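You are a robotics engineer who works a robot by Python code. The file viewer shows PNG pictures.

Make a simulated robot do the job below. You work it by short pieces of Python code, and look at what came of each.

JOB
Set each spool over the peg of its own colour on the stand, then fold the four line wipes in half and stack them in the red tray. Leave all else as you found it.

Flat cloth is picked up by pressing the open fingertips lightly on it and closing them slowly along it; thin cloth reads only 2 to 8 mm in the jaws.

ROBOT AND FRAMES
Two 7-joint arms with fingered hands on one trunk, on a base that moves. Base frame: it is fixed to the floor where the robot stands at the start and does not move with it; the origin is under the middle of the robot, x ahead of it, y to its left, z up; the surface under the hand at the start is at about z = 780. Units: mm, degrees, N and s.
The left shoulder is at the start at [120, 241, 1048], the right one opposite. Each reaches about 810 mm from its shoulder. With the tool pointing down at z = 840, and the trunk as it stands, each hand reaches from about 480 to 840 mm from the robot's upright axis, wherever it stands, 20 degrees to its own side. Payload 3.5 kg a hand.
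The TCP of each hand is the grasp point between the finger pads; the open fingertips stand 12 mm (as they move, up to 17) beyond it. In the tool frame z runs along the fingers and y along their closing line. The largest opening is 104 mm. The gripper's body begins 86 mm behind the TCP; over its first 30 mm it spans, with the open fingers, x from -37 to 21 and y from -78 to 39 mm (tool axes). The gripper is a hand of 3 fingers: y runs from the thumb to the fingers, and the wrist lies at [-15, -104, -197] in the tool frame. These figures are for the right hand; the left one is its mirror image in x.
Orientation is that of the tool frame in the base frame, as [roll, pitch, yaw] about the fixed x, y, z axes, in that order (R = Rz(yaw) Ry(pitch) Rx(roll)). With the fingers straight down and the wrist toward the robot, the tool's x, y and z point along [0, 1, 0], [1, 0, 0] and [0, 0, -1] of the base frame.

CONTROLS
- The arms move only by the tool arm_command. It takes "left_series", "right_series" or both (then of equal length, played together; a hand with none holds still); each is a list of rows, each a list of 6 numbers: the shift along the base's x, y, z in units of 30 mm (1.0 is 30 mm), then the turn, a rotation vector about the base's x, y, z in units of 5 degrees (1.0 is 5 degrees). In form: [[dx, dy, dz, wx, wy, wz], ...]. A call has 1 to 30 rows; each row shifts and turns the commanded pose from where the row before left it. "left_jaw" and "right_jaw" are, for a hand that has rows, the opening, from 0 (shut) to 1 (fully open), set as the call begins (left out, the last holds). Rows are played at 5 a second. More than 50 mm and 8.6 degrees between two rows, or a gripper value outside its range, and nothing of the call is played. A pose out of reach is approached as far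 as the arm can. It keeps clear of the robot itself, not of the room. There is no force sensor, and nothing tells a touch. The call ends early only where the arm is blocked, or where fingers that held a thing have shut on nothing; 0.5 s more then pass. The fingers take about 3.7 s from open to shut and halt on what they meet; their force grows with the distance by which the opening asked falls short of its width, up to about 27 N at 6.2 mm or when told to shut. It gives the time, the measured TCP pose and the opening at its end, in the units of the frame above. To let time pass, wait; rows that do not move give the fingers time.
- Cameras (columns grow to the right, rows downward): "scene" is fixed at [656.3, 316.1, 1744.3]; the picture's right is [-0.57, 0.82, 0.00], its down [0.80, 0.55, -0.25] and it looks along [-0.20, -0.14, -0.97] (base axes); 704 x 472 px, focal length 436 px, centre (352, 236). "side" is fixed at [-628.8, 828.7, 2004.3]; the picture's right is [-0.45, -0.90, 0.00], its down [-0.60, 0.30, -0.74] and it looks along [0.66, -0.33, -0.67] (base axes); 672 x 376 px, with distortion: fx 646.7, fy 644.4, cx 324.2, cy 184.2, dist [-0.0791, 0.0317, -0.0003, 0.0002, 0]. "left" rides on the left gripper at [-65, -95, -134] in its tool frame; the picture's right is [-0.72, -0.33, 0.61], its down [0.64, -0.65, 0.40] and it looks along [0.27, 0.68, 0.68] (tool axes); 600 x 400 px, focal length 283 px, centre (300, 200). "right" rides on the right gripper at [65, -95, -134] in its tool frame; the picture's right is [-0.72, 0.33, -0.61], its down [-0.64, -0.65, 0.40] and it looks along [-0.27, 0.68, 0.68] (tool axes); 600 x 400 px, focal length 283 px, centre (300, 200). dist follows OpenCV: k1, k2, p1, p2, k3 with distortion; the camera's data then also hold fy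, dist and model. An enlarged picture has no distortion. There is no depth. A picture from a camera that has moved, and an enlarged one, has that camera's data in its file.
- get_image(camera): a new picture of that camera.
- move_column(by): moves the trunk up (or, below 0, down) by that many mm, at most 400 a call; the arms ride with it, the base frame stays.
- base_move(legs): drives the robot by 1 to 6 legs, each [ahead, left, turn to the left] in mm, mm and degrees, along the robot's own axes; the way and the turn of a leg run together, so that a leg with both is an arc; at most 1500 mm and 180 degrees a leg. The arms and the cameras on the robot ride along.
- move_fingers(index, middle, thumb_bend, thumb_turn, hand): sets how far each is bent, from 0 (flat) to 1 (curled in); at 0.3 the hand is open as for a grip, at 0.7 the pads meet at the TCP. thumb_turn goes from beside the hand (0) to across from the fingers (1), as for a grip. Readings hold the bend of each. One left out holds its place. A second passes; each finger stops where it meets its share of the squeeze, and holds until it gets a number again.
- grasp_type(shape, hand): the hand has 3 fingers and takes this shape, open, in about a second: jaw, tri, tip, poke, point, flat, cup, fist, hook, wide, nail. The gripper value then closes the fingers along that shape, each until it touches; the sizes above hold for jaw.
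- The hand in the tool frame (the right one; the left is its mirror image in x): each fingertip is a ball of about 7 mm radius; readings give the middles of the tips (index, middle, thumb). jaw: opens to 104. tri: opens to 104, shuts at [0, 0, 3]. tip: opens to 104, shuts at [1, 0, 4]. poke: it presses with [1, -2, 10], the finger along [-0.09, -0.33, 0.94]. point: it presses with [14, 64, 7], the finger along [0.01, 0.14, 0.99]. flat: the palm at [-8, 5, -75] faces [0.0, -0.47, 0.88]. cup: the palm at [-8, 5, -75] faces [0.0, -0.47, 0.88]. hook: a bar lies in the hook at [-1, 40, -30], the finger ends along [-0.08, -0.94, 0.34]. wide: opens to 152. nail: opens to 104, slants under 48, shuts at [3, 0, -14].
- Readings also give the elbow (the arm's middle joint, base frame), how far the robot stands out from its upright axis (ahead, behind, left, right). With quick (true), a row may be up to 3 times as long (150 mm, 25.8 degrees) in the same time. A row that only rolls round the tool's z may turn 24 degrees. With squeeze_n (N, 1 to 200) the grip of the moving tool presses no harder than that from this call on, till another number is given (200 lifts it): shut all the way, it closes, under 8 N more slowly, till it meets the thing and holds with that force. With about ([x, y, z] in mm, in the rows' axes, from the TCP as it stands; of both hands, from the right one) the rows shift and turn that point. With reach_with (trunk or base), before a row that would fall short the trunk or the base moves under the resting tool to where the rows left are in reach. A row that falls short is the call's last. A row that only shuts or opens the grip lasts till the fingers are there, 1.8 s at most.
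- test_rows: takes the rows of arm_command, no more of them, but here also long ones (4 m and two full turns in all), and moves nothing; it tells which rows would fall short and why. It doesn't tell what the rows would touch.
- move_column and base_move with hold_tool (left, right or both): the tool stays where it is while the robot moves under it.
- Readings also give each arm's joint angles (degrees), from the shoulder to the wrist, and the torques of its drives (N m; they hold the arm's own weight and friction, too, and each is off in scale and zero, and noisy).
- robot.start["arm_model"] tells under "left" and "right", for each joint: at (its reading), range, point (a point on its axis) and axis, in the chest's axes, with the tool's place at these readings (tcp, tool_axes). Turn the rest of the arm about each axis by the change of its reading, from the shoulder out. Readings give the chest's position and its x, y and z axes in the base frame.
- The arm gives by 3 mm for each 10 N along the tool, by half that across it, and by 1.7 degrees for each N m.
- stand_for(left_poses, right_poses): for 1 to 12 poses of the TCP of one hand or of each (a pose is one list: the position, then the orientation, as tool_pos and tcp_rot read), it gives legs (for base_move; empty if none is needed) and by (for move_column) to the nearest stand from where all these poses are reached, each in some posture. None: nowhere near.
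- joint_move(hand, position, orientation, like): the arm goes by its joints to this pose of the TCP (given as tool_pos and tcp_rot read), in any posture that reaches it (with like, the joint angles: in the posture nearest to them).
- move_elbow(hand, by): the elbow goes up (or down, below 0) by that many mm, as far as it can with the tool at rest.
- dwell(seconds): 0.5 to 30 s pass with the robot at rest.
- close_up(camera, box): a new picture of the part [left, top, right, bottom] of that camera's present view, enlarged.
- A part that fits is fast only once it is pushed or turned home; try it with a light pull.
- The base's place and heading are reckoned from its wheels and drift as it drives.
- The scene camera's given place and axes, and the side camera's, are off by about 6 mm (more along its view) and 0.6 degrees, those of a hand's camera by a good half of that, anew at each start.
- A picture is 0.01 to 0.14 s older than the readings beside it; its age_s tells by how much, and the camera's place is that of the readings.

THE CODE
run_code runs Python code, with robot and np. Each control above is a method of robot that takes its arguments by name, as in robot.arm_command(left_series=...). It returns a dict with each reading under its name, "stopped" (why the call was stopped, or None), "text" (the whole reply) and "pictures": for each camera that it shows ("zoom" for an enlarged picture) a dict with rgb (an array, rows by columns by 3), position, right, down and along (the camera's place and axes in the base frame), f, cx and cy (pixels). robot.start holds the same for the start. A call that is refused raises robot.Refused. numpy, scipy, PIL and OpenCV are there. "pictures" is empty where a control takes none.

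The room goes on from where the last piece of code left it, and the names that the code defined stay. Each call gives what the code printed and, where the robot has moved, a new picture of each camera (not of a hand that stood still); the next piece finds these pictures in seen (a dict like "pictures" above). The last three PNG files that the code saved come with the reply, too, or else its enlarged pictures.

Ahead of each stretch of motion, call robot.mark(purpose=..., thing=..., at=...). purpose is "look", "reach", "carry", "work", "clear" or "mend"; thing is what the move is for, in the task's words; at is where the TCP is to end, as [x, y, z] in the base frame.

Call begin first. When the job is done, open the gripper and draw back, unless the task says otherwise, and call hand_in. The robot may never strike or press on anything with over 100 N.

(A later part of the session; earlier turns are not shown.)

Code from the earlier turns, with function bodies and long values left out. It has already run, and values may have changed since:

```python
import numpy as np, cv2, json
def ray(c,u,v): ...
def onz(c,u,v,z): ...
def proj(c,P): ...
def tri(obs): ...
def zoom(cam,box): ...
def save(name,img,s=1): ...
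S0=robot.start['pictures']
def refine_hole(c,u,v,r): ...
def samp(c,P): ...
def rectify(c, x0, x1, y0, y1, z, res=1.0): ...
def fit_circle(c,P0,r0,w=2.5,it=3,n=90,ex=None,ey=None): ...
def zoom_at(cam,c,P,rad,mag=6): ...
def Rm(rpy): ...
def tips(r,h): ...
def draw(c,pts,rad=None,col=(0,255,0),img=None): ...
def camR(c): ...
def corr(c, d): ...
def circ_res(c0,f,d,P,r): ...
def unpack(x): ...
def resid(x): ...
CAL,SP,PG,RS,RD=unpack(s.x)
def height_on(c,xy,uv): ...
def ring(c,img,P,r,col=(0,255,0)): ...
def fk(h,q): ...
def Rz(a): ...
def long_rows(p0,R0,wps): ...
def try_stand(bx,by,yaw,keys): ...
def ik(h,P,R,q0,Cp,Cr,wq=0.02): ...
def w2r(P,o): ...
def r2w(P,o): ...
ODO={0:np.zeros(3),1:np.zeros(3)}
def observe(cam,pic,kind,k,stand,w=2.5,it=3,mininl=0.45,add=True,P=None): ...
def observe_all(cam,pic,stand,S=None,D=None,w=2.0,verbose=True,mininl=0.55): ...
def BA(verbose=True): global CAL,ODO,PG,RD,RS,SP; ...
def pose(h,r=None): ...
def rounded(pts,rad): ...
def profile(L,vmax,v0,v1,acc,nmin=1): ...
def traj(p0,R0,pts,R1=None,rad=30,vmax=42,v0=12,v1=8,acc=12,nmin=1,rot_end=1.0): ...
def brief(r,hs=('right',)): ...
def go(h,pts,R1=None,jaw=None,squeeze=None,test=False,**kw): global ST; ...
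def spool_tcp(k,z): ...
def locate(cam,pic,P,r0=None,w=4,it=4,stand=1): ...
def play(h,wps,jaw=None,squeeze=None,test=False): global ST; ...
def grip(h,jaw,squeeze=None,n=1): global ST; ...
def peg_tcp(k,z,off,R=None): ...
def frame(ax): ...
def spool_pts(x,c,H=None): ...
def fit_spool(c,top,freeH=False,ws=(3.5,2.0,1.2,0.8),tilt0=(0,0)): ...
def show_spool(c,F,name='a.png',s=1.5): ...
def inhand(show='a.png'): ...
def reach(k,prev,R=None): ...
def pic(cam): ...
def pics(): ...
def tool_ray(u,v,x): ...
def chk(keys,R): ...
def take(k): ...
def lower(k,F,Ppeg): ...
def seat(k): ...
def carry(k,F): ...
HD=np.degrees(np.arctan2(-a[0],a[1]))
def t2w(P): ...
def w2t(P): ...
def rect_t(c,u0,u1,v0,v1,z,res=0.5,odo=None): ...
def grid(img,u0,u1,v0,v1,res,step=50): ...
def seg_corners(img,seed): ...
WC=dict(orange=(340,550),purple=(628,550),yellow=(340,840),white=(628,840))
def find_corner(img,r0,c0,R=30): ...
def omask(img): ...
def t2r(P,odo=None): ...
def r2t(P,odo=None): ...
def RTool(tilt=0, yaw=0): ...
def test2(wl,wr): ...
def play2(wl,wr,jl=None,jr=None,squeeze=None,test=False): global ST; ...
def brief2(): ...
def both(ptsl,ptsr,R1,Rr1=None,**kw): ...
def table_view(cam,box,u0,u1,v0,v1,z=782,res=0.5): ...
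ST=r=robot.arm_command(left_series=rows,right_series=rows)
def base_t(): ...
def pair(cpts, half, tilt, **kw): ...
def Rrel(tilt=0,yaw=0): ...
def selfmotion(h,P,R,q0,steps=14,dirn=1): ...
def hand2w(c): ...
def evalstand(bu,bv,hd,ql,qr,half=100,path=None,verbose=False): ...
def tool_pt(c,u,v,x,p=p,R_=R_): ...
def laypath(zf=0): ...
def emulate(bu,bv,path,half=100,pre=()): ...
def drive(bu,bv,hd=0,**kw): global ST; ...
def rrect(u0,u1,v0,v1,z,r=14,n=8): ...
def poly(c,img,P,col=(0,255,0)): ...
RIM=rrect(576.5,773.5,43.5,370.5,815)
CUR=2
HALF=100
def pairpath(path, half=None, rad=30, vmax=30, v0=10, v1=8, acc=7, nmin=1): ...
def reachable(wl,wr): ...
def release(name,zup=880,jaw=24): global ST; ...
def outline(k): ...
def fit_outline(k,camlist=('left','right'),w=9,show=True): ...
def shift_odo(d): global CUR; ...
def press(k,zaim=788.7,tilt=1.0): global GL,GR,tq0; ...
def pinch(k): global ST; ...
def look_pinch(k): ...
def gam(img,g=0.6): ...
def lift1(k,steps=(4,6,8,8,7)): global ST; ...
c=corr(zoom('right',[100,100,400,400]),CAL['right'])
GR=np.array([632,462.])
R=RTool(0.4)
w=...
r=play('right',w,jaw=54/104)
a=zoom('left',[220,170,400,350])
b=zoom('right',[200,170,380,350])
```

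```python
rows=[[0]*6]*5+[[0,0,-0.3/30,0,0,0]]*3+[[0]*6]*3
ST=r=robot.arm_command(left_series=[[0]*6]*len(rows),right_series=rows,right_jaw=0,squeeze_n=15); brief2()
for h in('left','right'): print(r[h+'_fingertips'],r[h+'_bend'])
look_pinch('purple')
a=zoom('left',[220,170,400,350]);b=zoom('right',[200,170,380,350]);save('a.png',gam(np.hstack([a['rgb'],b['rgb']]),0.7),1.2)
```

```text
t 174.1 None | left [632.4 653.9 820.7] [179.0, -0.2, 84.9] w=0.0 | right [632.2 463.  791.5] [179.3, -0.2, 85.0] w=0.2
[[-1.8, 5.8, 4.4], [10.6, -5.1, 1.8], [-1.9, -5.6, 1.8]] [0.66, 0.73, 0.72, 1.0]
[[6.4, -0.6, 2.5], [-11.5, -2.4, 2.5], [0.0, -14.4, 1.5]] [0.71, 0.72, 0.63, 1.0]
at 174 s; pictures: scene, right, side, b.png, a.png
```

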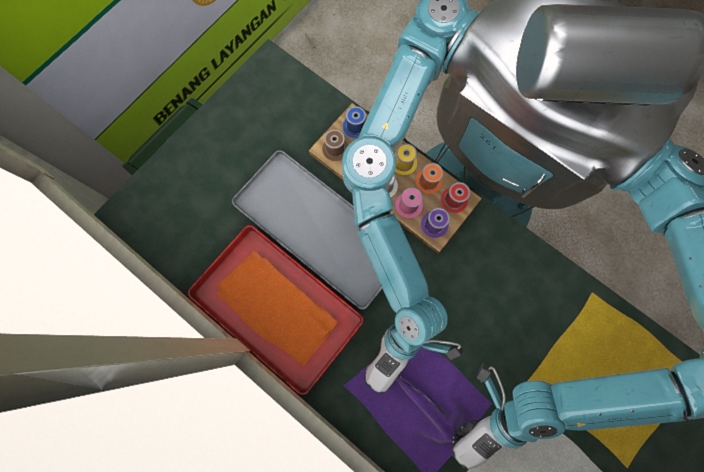

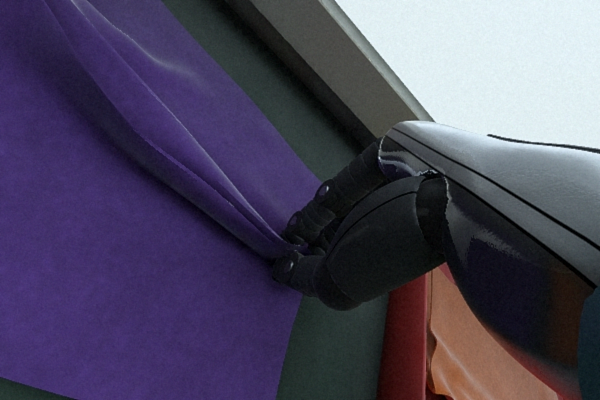

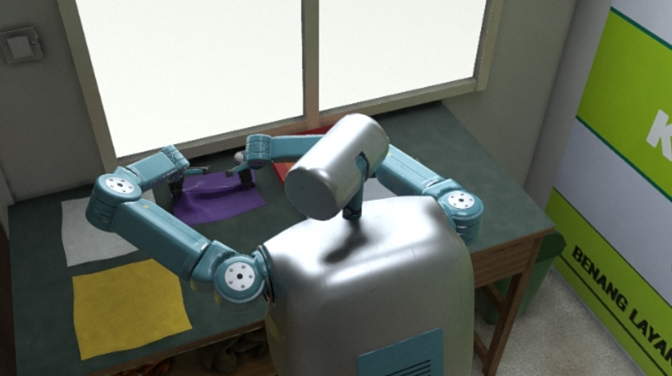

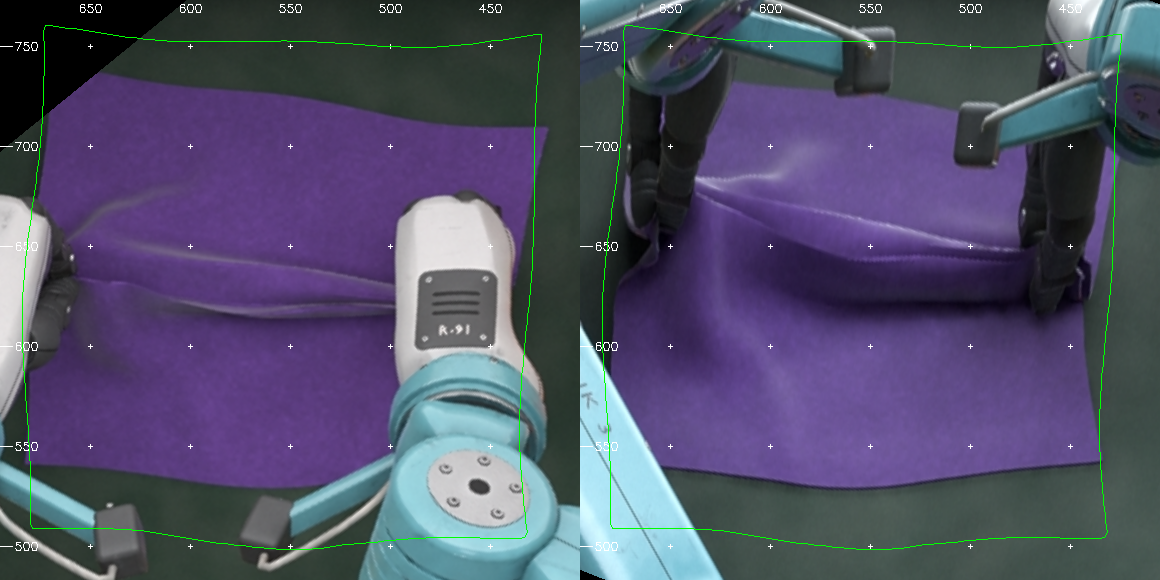

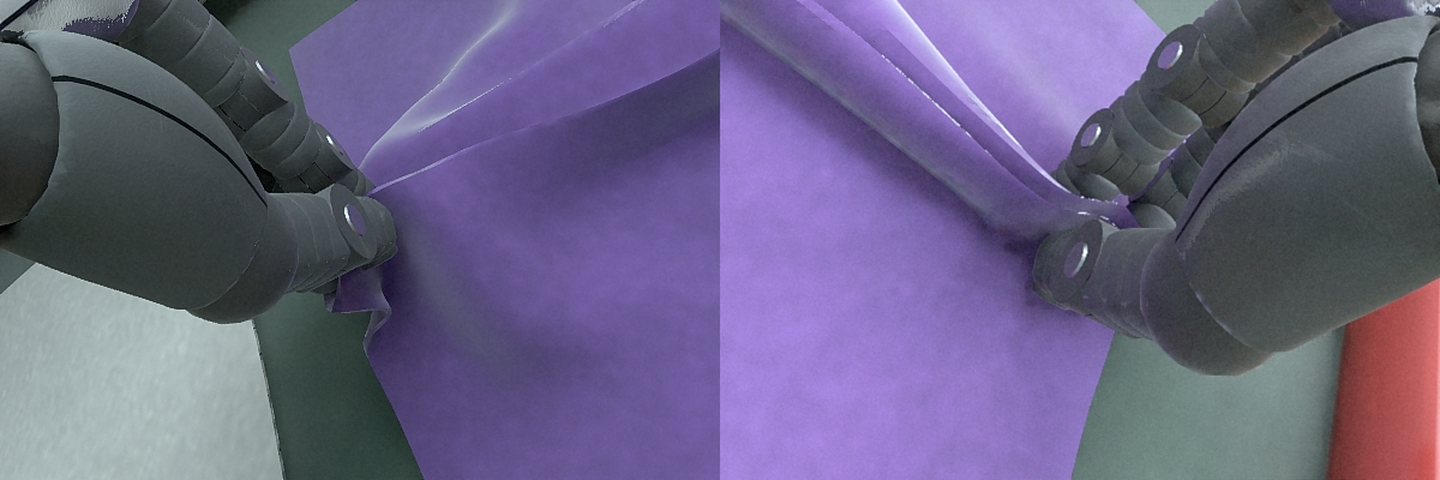

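```python
def pairpath(path,half=None,rad=30,vmax=30,v0=10,v1=8,acc=7,nmin=1):
    # path: (midpoint in table frame, tilt[, (du,dz) of left minus right, halved])
    half=HALF if half is None else half
    (pl,Rl),(pr,Rr)=pose('left'),pose('right'); l,r_=r2t(pl),r2t(pr); m=(l+r_)/2
    def tilt_of(R): z=R[:,2]@Rz(HD+ODO[CUR][2]); return np.degrees(np.arctan2(z[0],-z[2]))
    t0=(tilt_of(Rl)+tilt_of(Rr))/2
    pts=[m]+[np.array(e[0],float) for e in path]; tl=[t0]+[e[1] for e in path]
    ds=np.array([(l-r_)/2]+[[e[2][0],half,e[2][1]] if len(e)>2 else [0,half,0] for e in path])
    sk=np.r_[0,np.cumsum(np.linalg.norm(np.diff(pts,axis=0),axis=1))];sk/=sk[-1]
    C=rounded(pts,rad); s=np.r_[0,np.cumsum(np.linalg.norm(np.diff(C,axis=0),axis=1))]
    u=profile(s[-1],vmax,v0,v1,acc,nmin); P=np.stack([np.interp(u*s[-1],s,C[:,k]) for k in range(3)],1); T=np.interp(u,sk,tl)
    D=np.stack([np.interp(u,sk,ds[:,k]) for k in range(3)],1)
    return [(t2r(p+d),RTool(t)) for p,d,t in zip(P,D,T)],[(t2r(p-d),RTool(t)) for p,d,t in zip(P,D,T)]
HALF=97.5
wl,wr=pairpath([([632,558,860],2,(-2,10)),([634,558,915],6,(-2,10)),([665,558,962],14,(-2,10))],rad=25,vmax=24,v0=7,v1=8,acc=5)
robot.mark(purpose='work',thing='purple line wipe',at=list(wr[-1][0]))
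assert reachable(wl,wr)
r=play2(wl,wr)
def look_hang():
    m=(r2t(pose('left')[0])+r2t(pose('right')[0]))/2; cc=corr(S0['side'],CAL['side']); c=corr(zoom_at('side',cc,t2w(m-[0,0,50]),190),CAL['side'])
    save('b.png',gam(c['rgb'],0.7),1.5); return c
csd=look_hang()
```

```text
10 rows: every row is in reach
t 176.5 None | left [663.3 655.1 971.5] [165.9, 0.2, 84.9] w=0.0 | right [666.8 459.7 948.7] [166.3, 0.2, 85.0] w=0.0
at 177 s; pictures: scene, right, left, side, b.png
```

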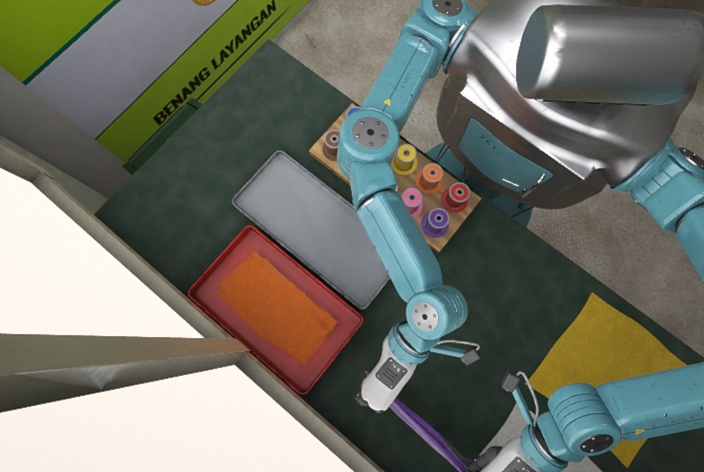

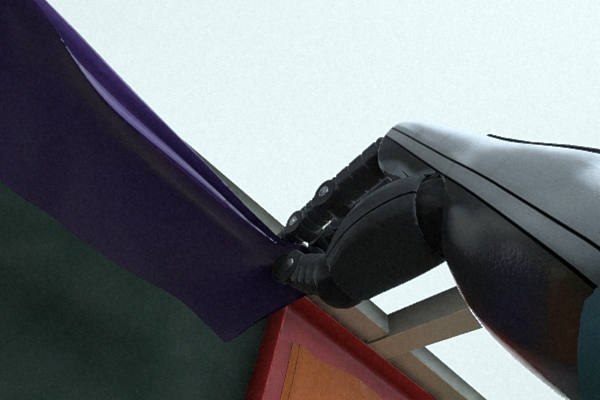

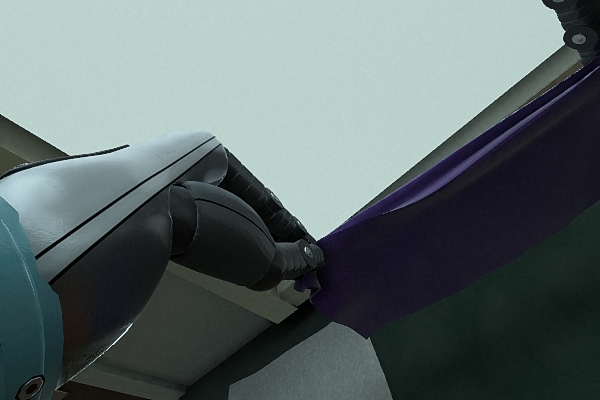

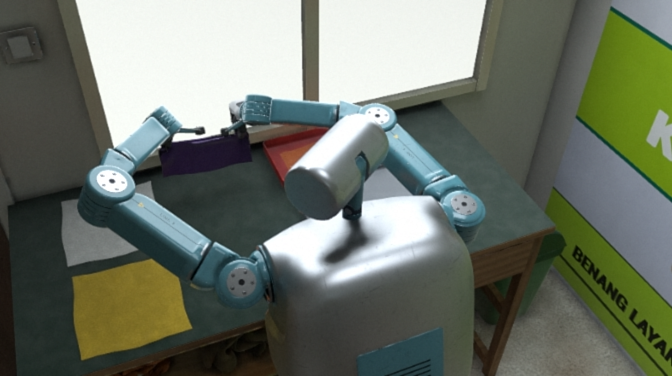

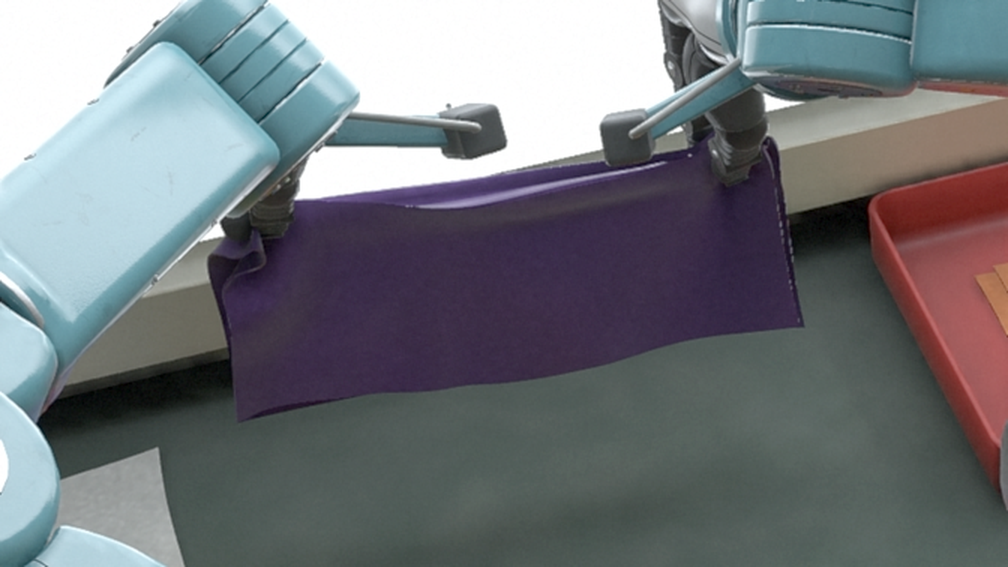

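```python
cR=corr(seen['right'],CAL['right']); cL=corr(seen['left'],CAL['left'])
for nm,obs in dict(near_right=[(csd,803/1.5,327/1.5),(hand2w(cR),226,343)],far_left=[(csd,238/1.5,421/1.5),(hand2w(cL),366,339)]).items():
    p,e=tri(obs); print(nm,w2t(p).round(1),np.round(e,1))
robot.mark(purpose='carry',thing='purple line wipe',at=list(t2r([640,108,806])))
r=drive(-38,42)
def tray_check():
    cl=corr(zoom('left',[250,190,600,400]),CAL['left']);cr=corr(zoom('right',[0,170,350,400]),CAL['right'])
    B=grid(rect_t(cl,540,820,0,400,815,0.5,ODO[CUR]),540,820,0,400,0.5);C=grid(rect_t(cr,540,820,0,400,815,0.5,ODO[CUR]),540,820,0,400,0.5)
    for im in(B,C): cv2.polylines(im,[np.stack([(400-RIM[:,1])*2,(820-RIM[:,0])*2],1).astype(np.int32)],True,(0,255,0),1)
    save('a.png',np.hstack([B,C]))
tray_check()
```

```text
near_right [651.3 437.2 849.9] [0.4 0.4]
far_left [655.7 683.5 870.3] [0.4 0.4]
t 179.6 None | left [665.6 320.4 971.8] [165.9, 0.2, 85.6] w=0.0 | right [671.8 125.2 948.3] [166.3, 0.2, 85.8] w=0.0
base (array([-29.47871182,  48.05175818]), np.float64(0.6583598564210238))
at 180 s; pictures: scene, right, left, side, a.png
```

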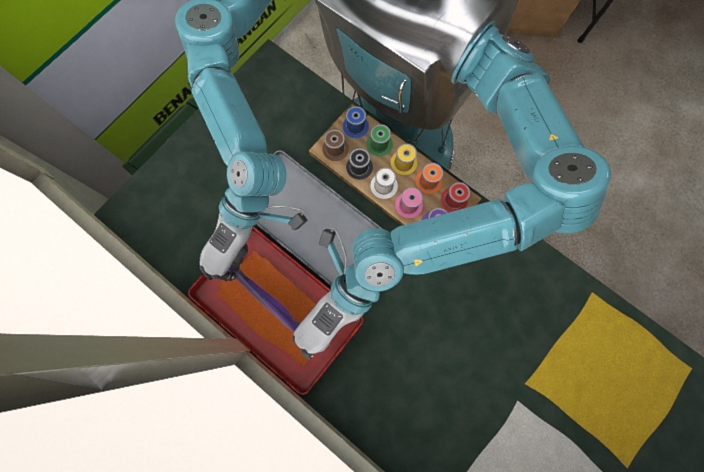

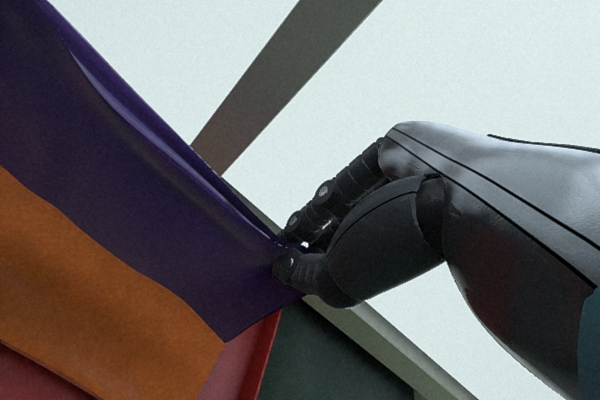

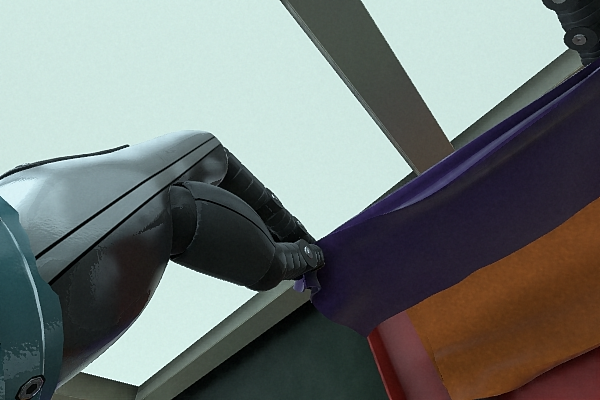

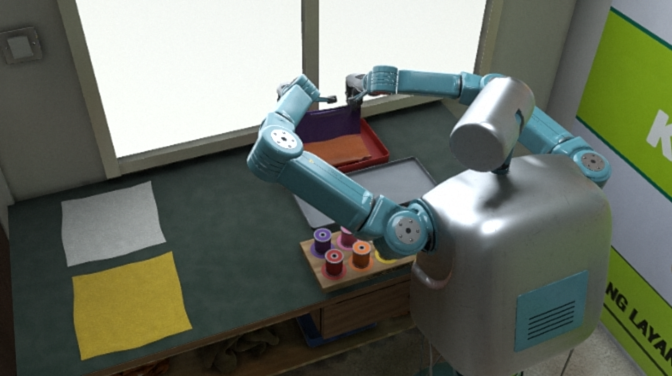

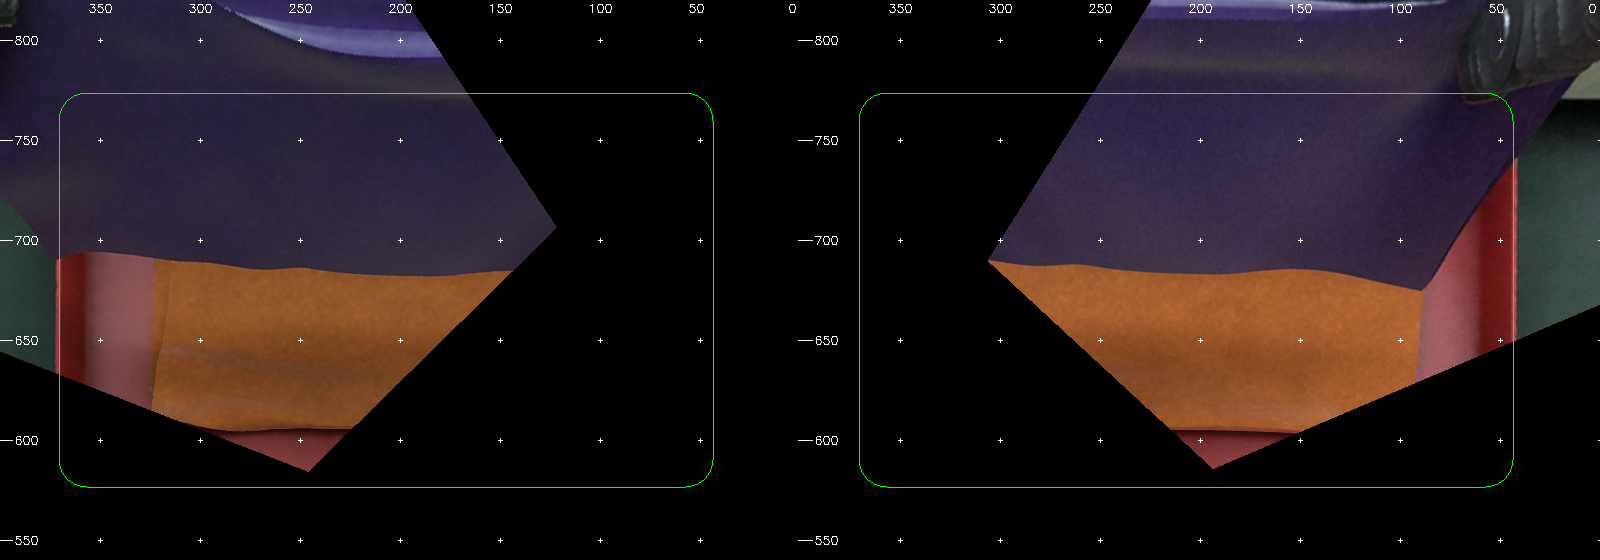

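```python
TV=203
wl,wr=pairpath([([748,TV,935],26),([755,TV,897],28),([722,TV,868],25),([675,TV,824],19),([650,TV,806],16)],rad=[30,14,20,20],vmax=26,v1=7,acc=6)
assert reachable(wl,wr)
r=play2(wl,wr)
def look_tray(z=790):
    a=zoom('left',[220,130,480,350]);b=zoom('right',[120,130,380,350]);save('a.png',gam(np.hstack([a['rgb'],b['rgb']]),0.7),1.2)
    save('b.png',gam(table_view('scene',[180,215,372,402],540,820,0,400,z),0.8))
    save('c.png',gam(zoom('side',[255,110,395,195])['rgb'],0.7),1.5)
look_tray()
```

```text
13 rows: every row is in reach
t 183.0 None | left [650.1 300.4 805.7] [164.1, 0.0, 85.2] w=0.0 | right [650.2 105.6 805.2] [164.0, -0.1, 84.8] w=0.0
at 183 s; pictures: scene, right, left, side, a.png, b.png, c.png
```

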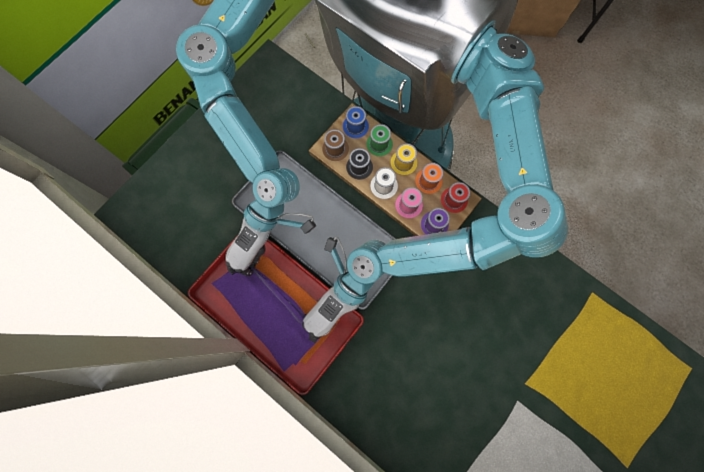

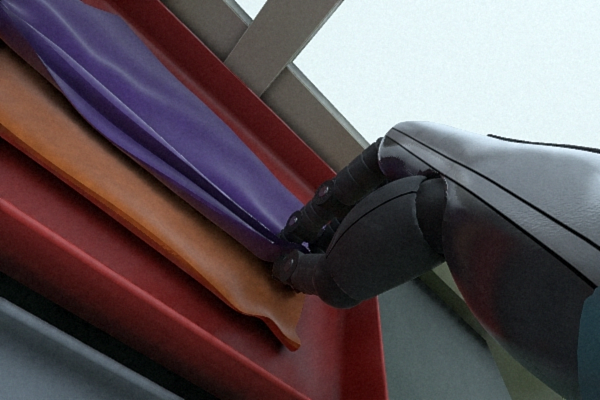

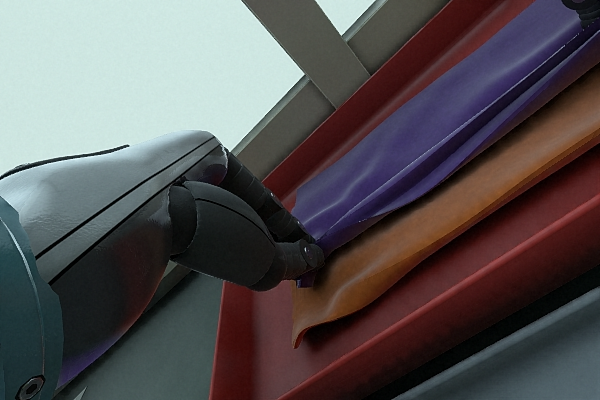

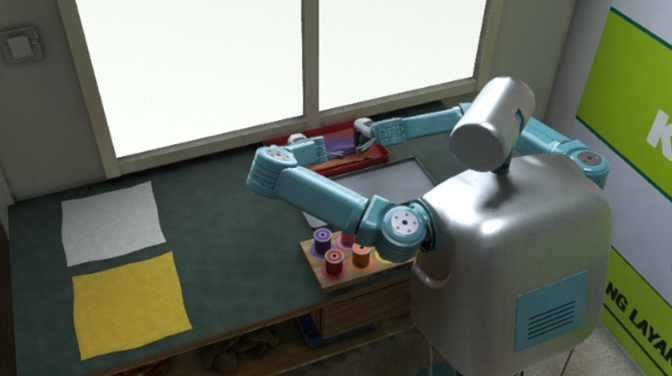

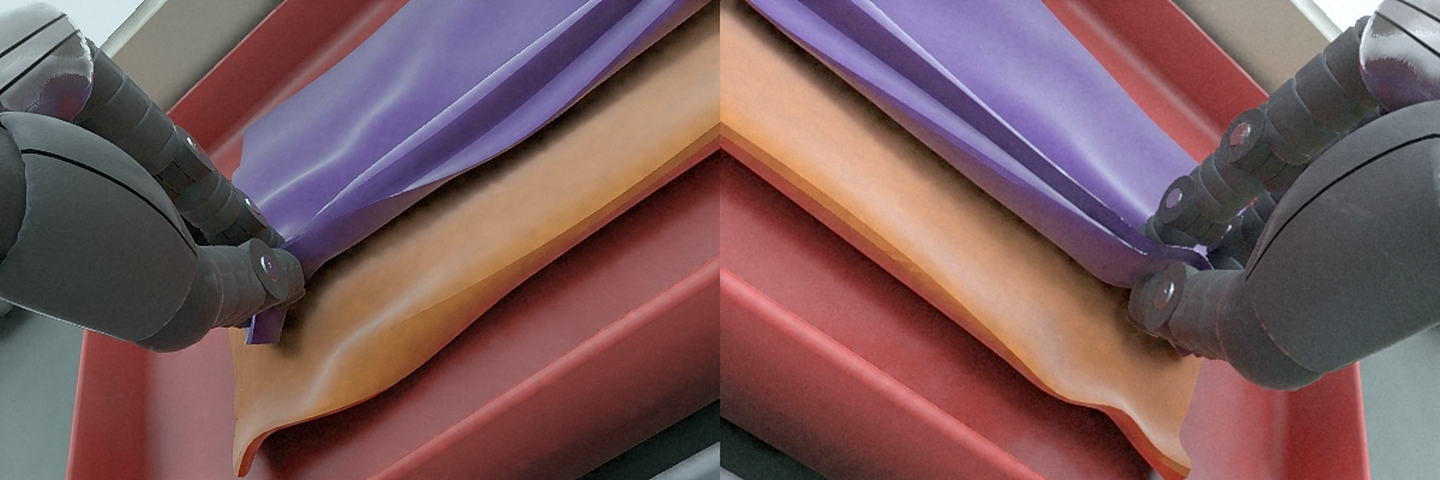

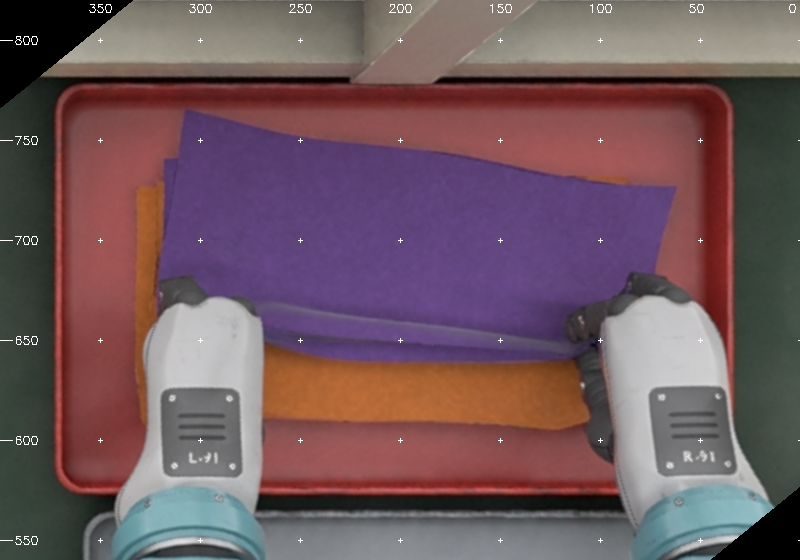

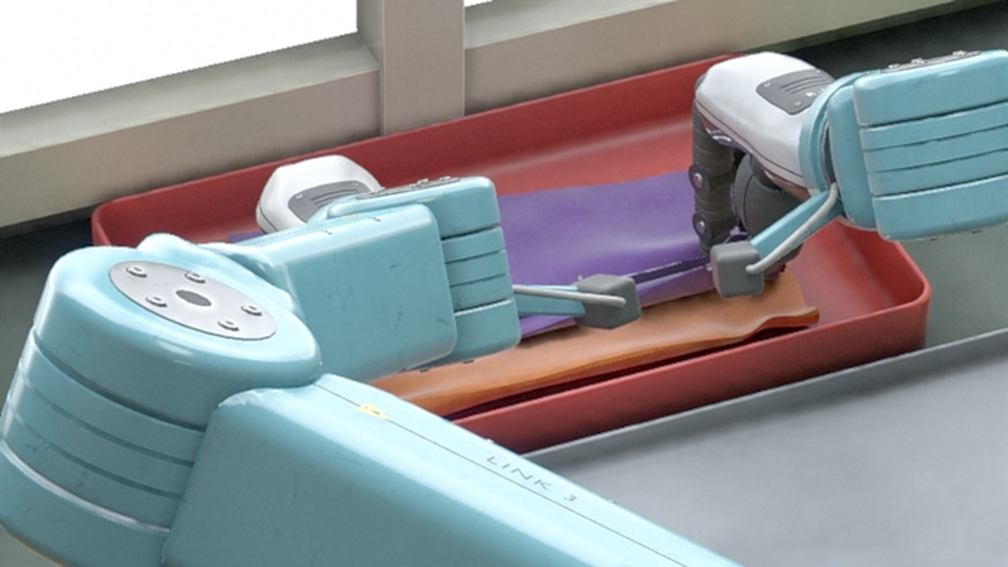

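```python
wl,wr=pairpath([([643,205,810],17,(-6,0)),([637,206,809],18,(-10,0))],rad=5,vmax=5,v0=4,v1=3,acc=2)
assert reachable(wl,wr)
r=play2(wl,wr)
look_tray()
```

```text
4 rows: every row is in reach
t 184.3 None | left [627.  303.  809.5] [161.7, 0.1, 84.8] w=0.0 | right [646.8 108.5 809.9] [162.0, 0.1, 84.9] w=0.0
at 184 s; pictures: scene, right, left, side, a.png, b.png, c.png
```

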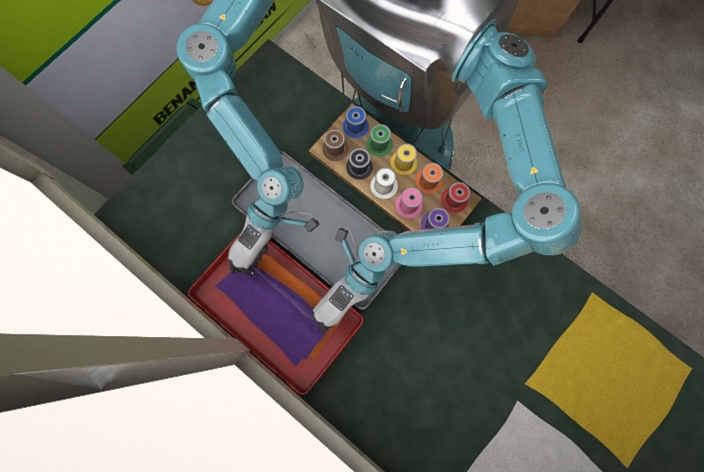

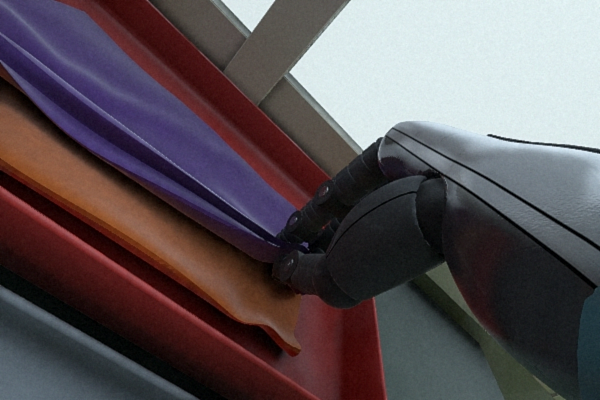

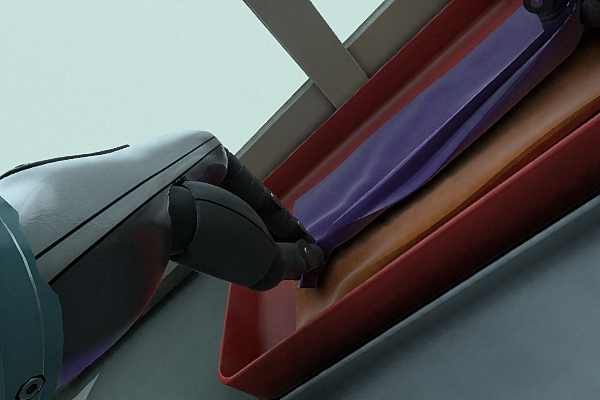

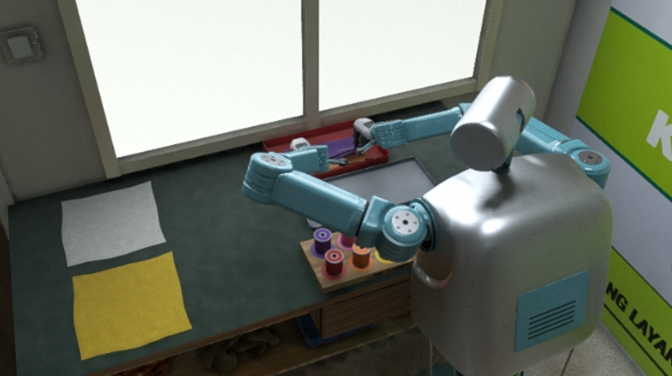

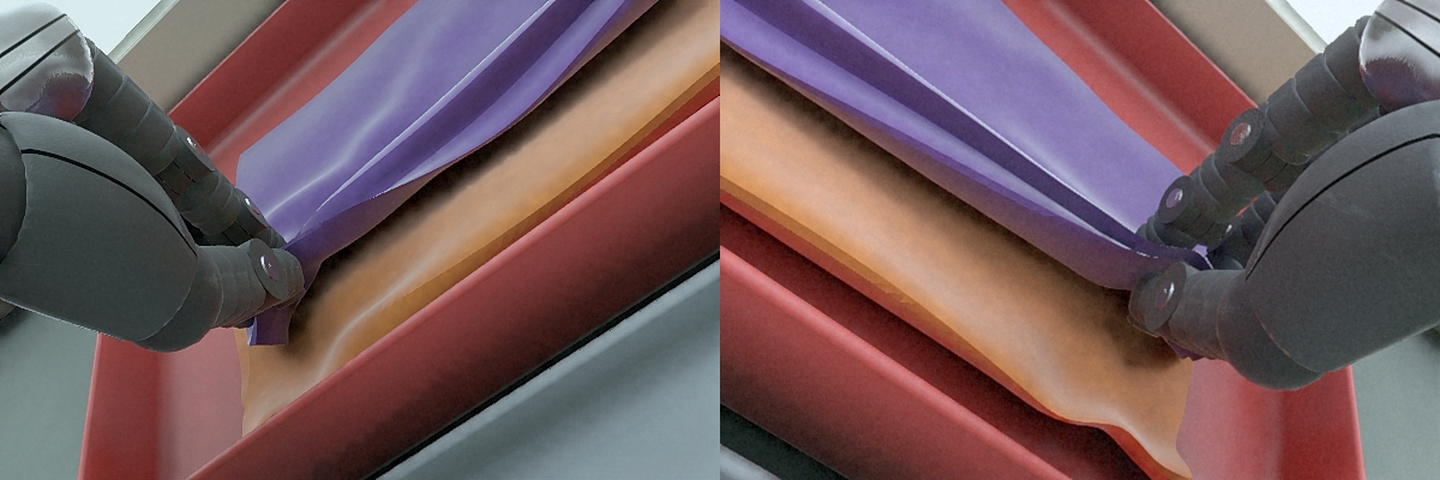

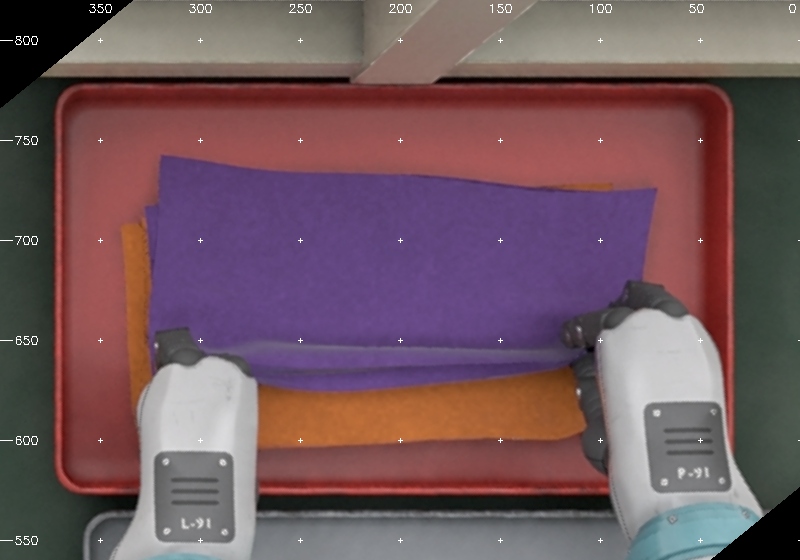

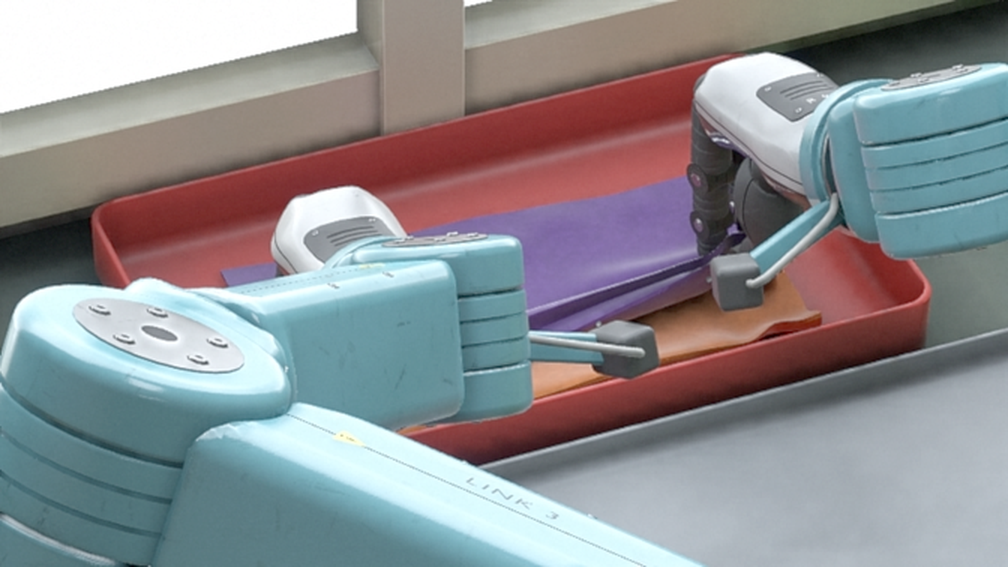

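```python
release('purple',jaw=28)
look_tray()
```

```text
t 185.9 None | left [627.1 303.1 809.4] [161.7, 0.1, 84.8] w=28.1 | right [647.  108.3 809.8] [162.1, 0.1, 85.0] w=29.9
at 186 s; pictures: scene, right, left, side, a.png, b.png, c.png
```

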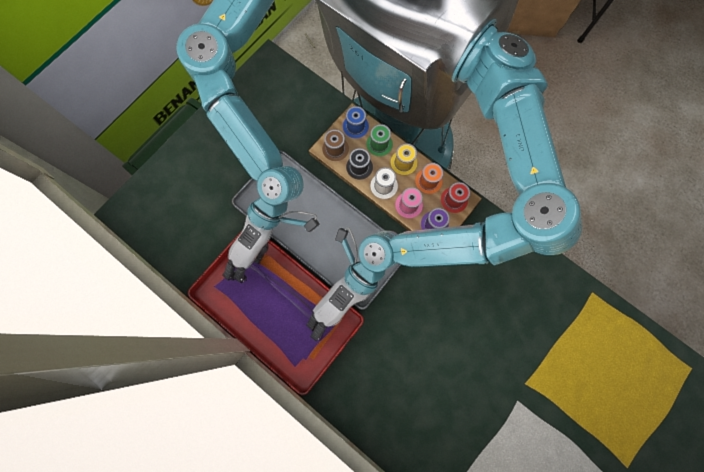

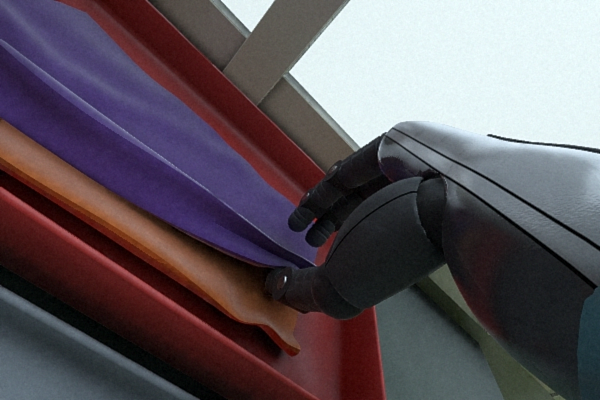

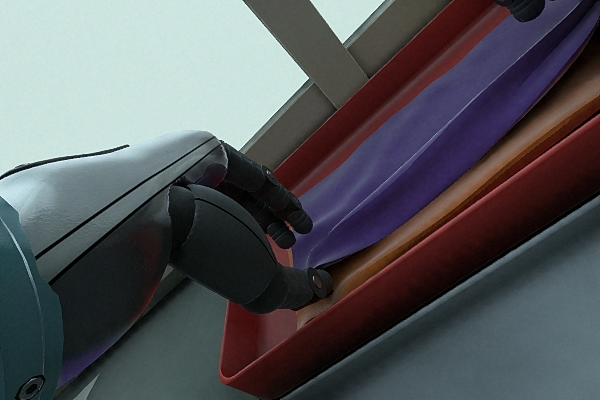

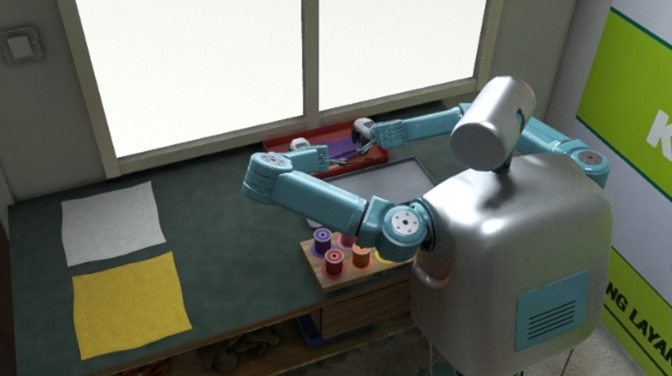

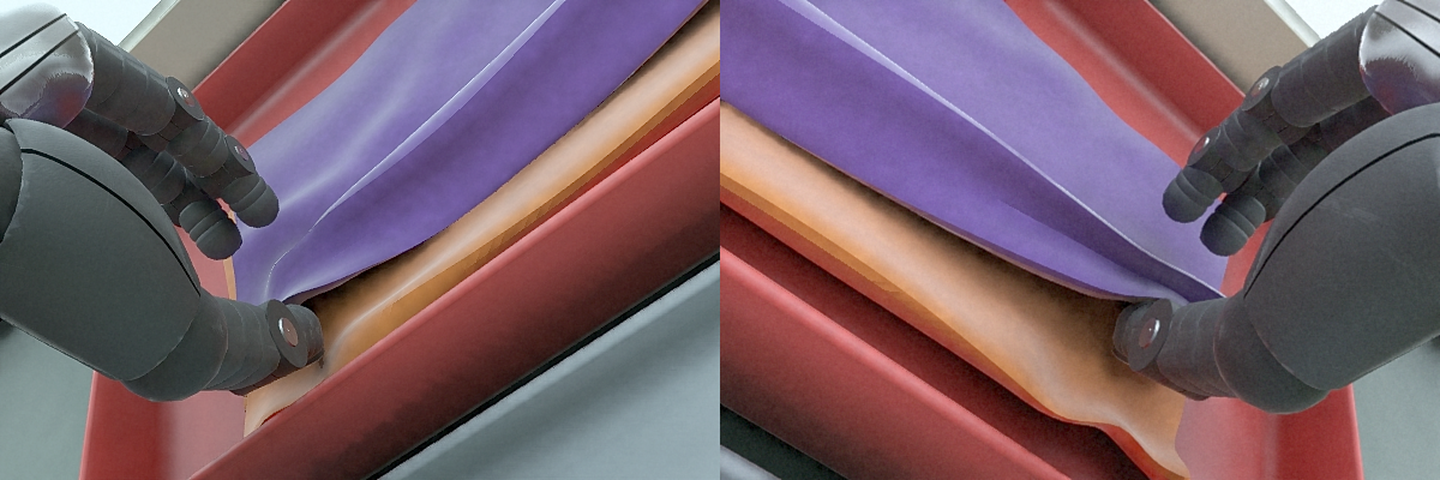

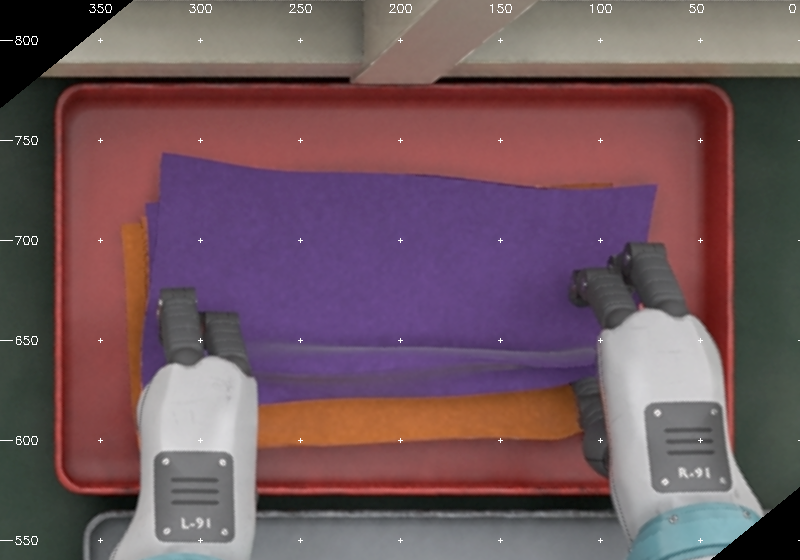

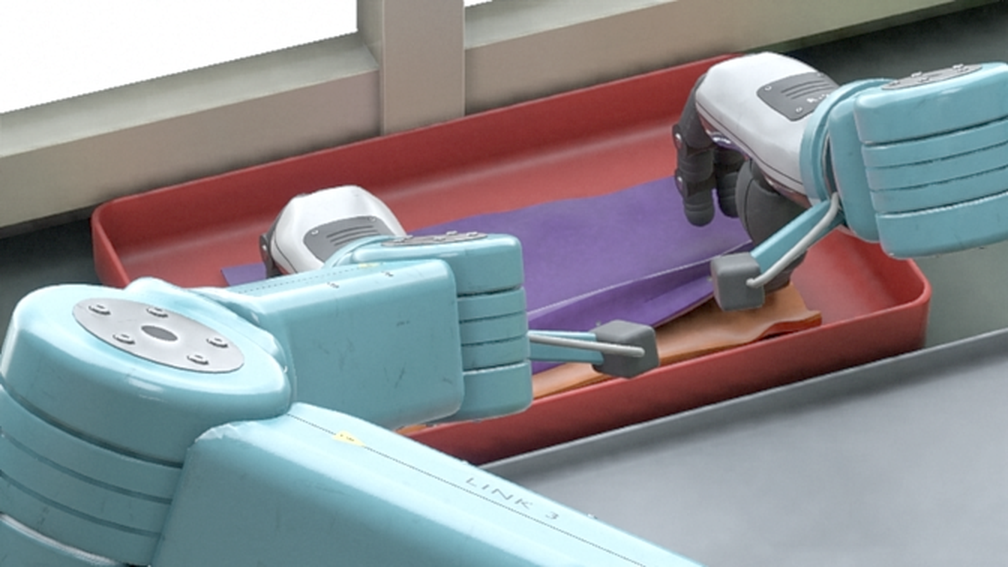

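```python
OPEN=50
L_=[([626,303,813],16),([624,303,820],14),([621,303,830],11),([620,304,842],7),([624,306,853],3),([628,308,860],1)]
R_=[([643,108.5,812],16),([637,108.5,818],14),([632,108.5,828],11),([628,108.5,841],7),([626,109,853],3),([625,110,860],0.5)]
wl=[(t2r(p),RTool(t)) for p,t in L_];wr=[(t2r(p),RTool(t)) for p,t in R_]
assert reachable(wl,wr)
play2(wl,wr,jl=OPEN/104,jr=OPEN/104)
look_tray()
a=zoom('left',[250,130,600,400]);b=zoom('right',[0,130,350,400]);save('a.png',gam(np.hstack([a['rgb'],b['rgb']]),0.7),1.3)
```

```text
6 rows: every row is in reach
t 187.6 None | left [628.1 308.6 859.2] [179.4, -0.2, 84.8] w=48.5 | right [625.1 109.8 859.6] [179.4, 0.0, 85.0] w=49.3
at 188 s; pictures: scene, right, left, side, b.png, c.png, a.png
```

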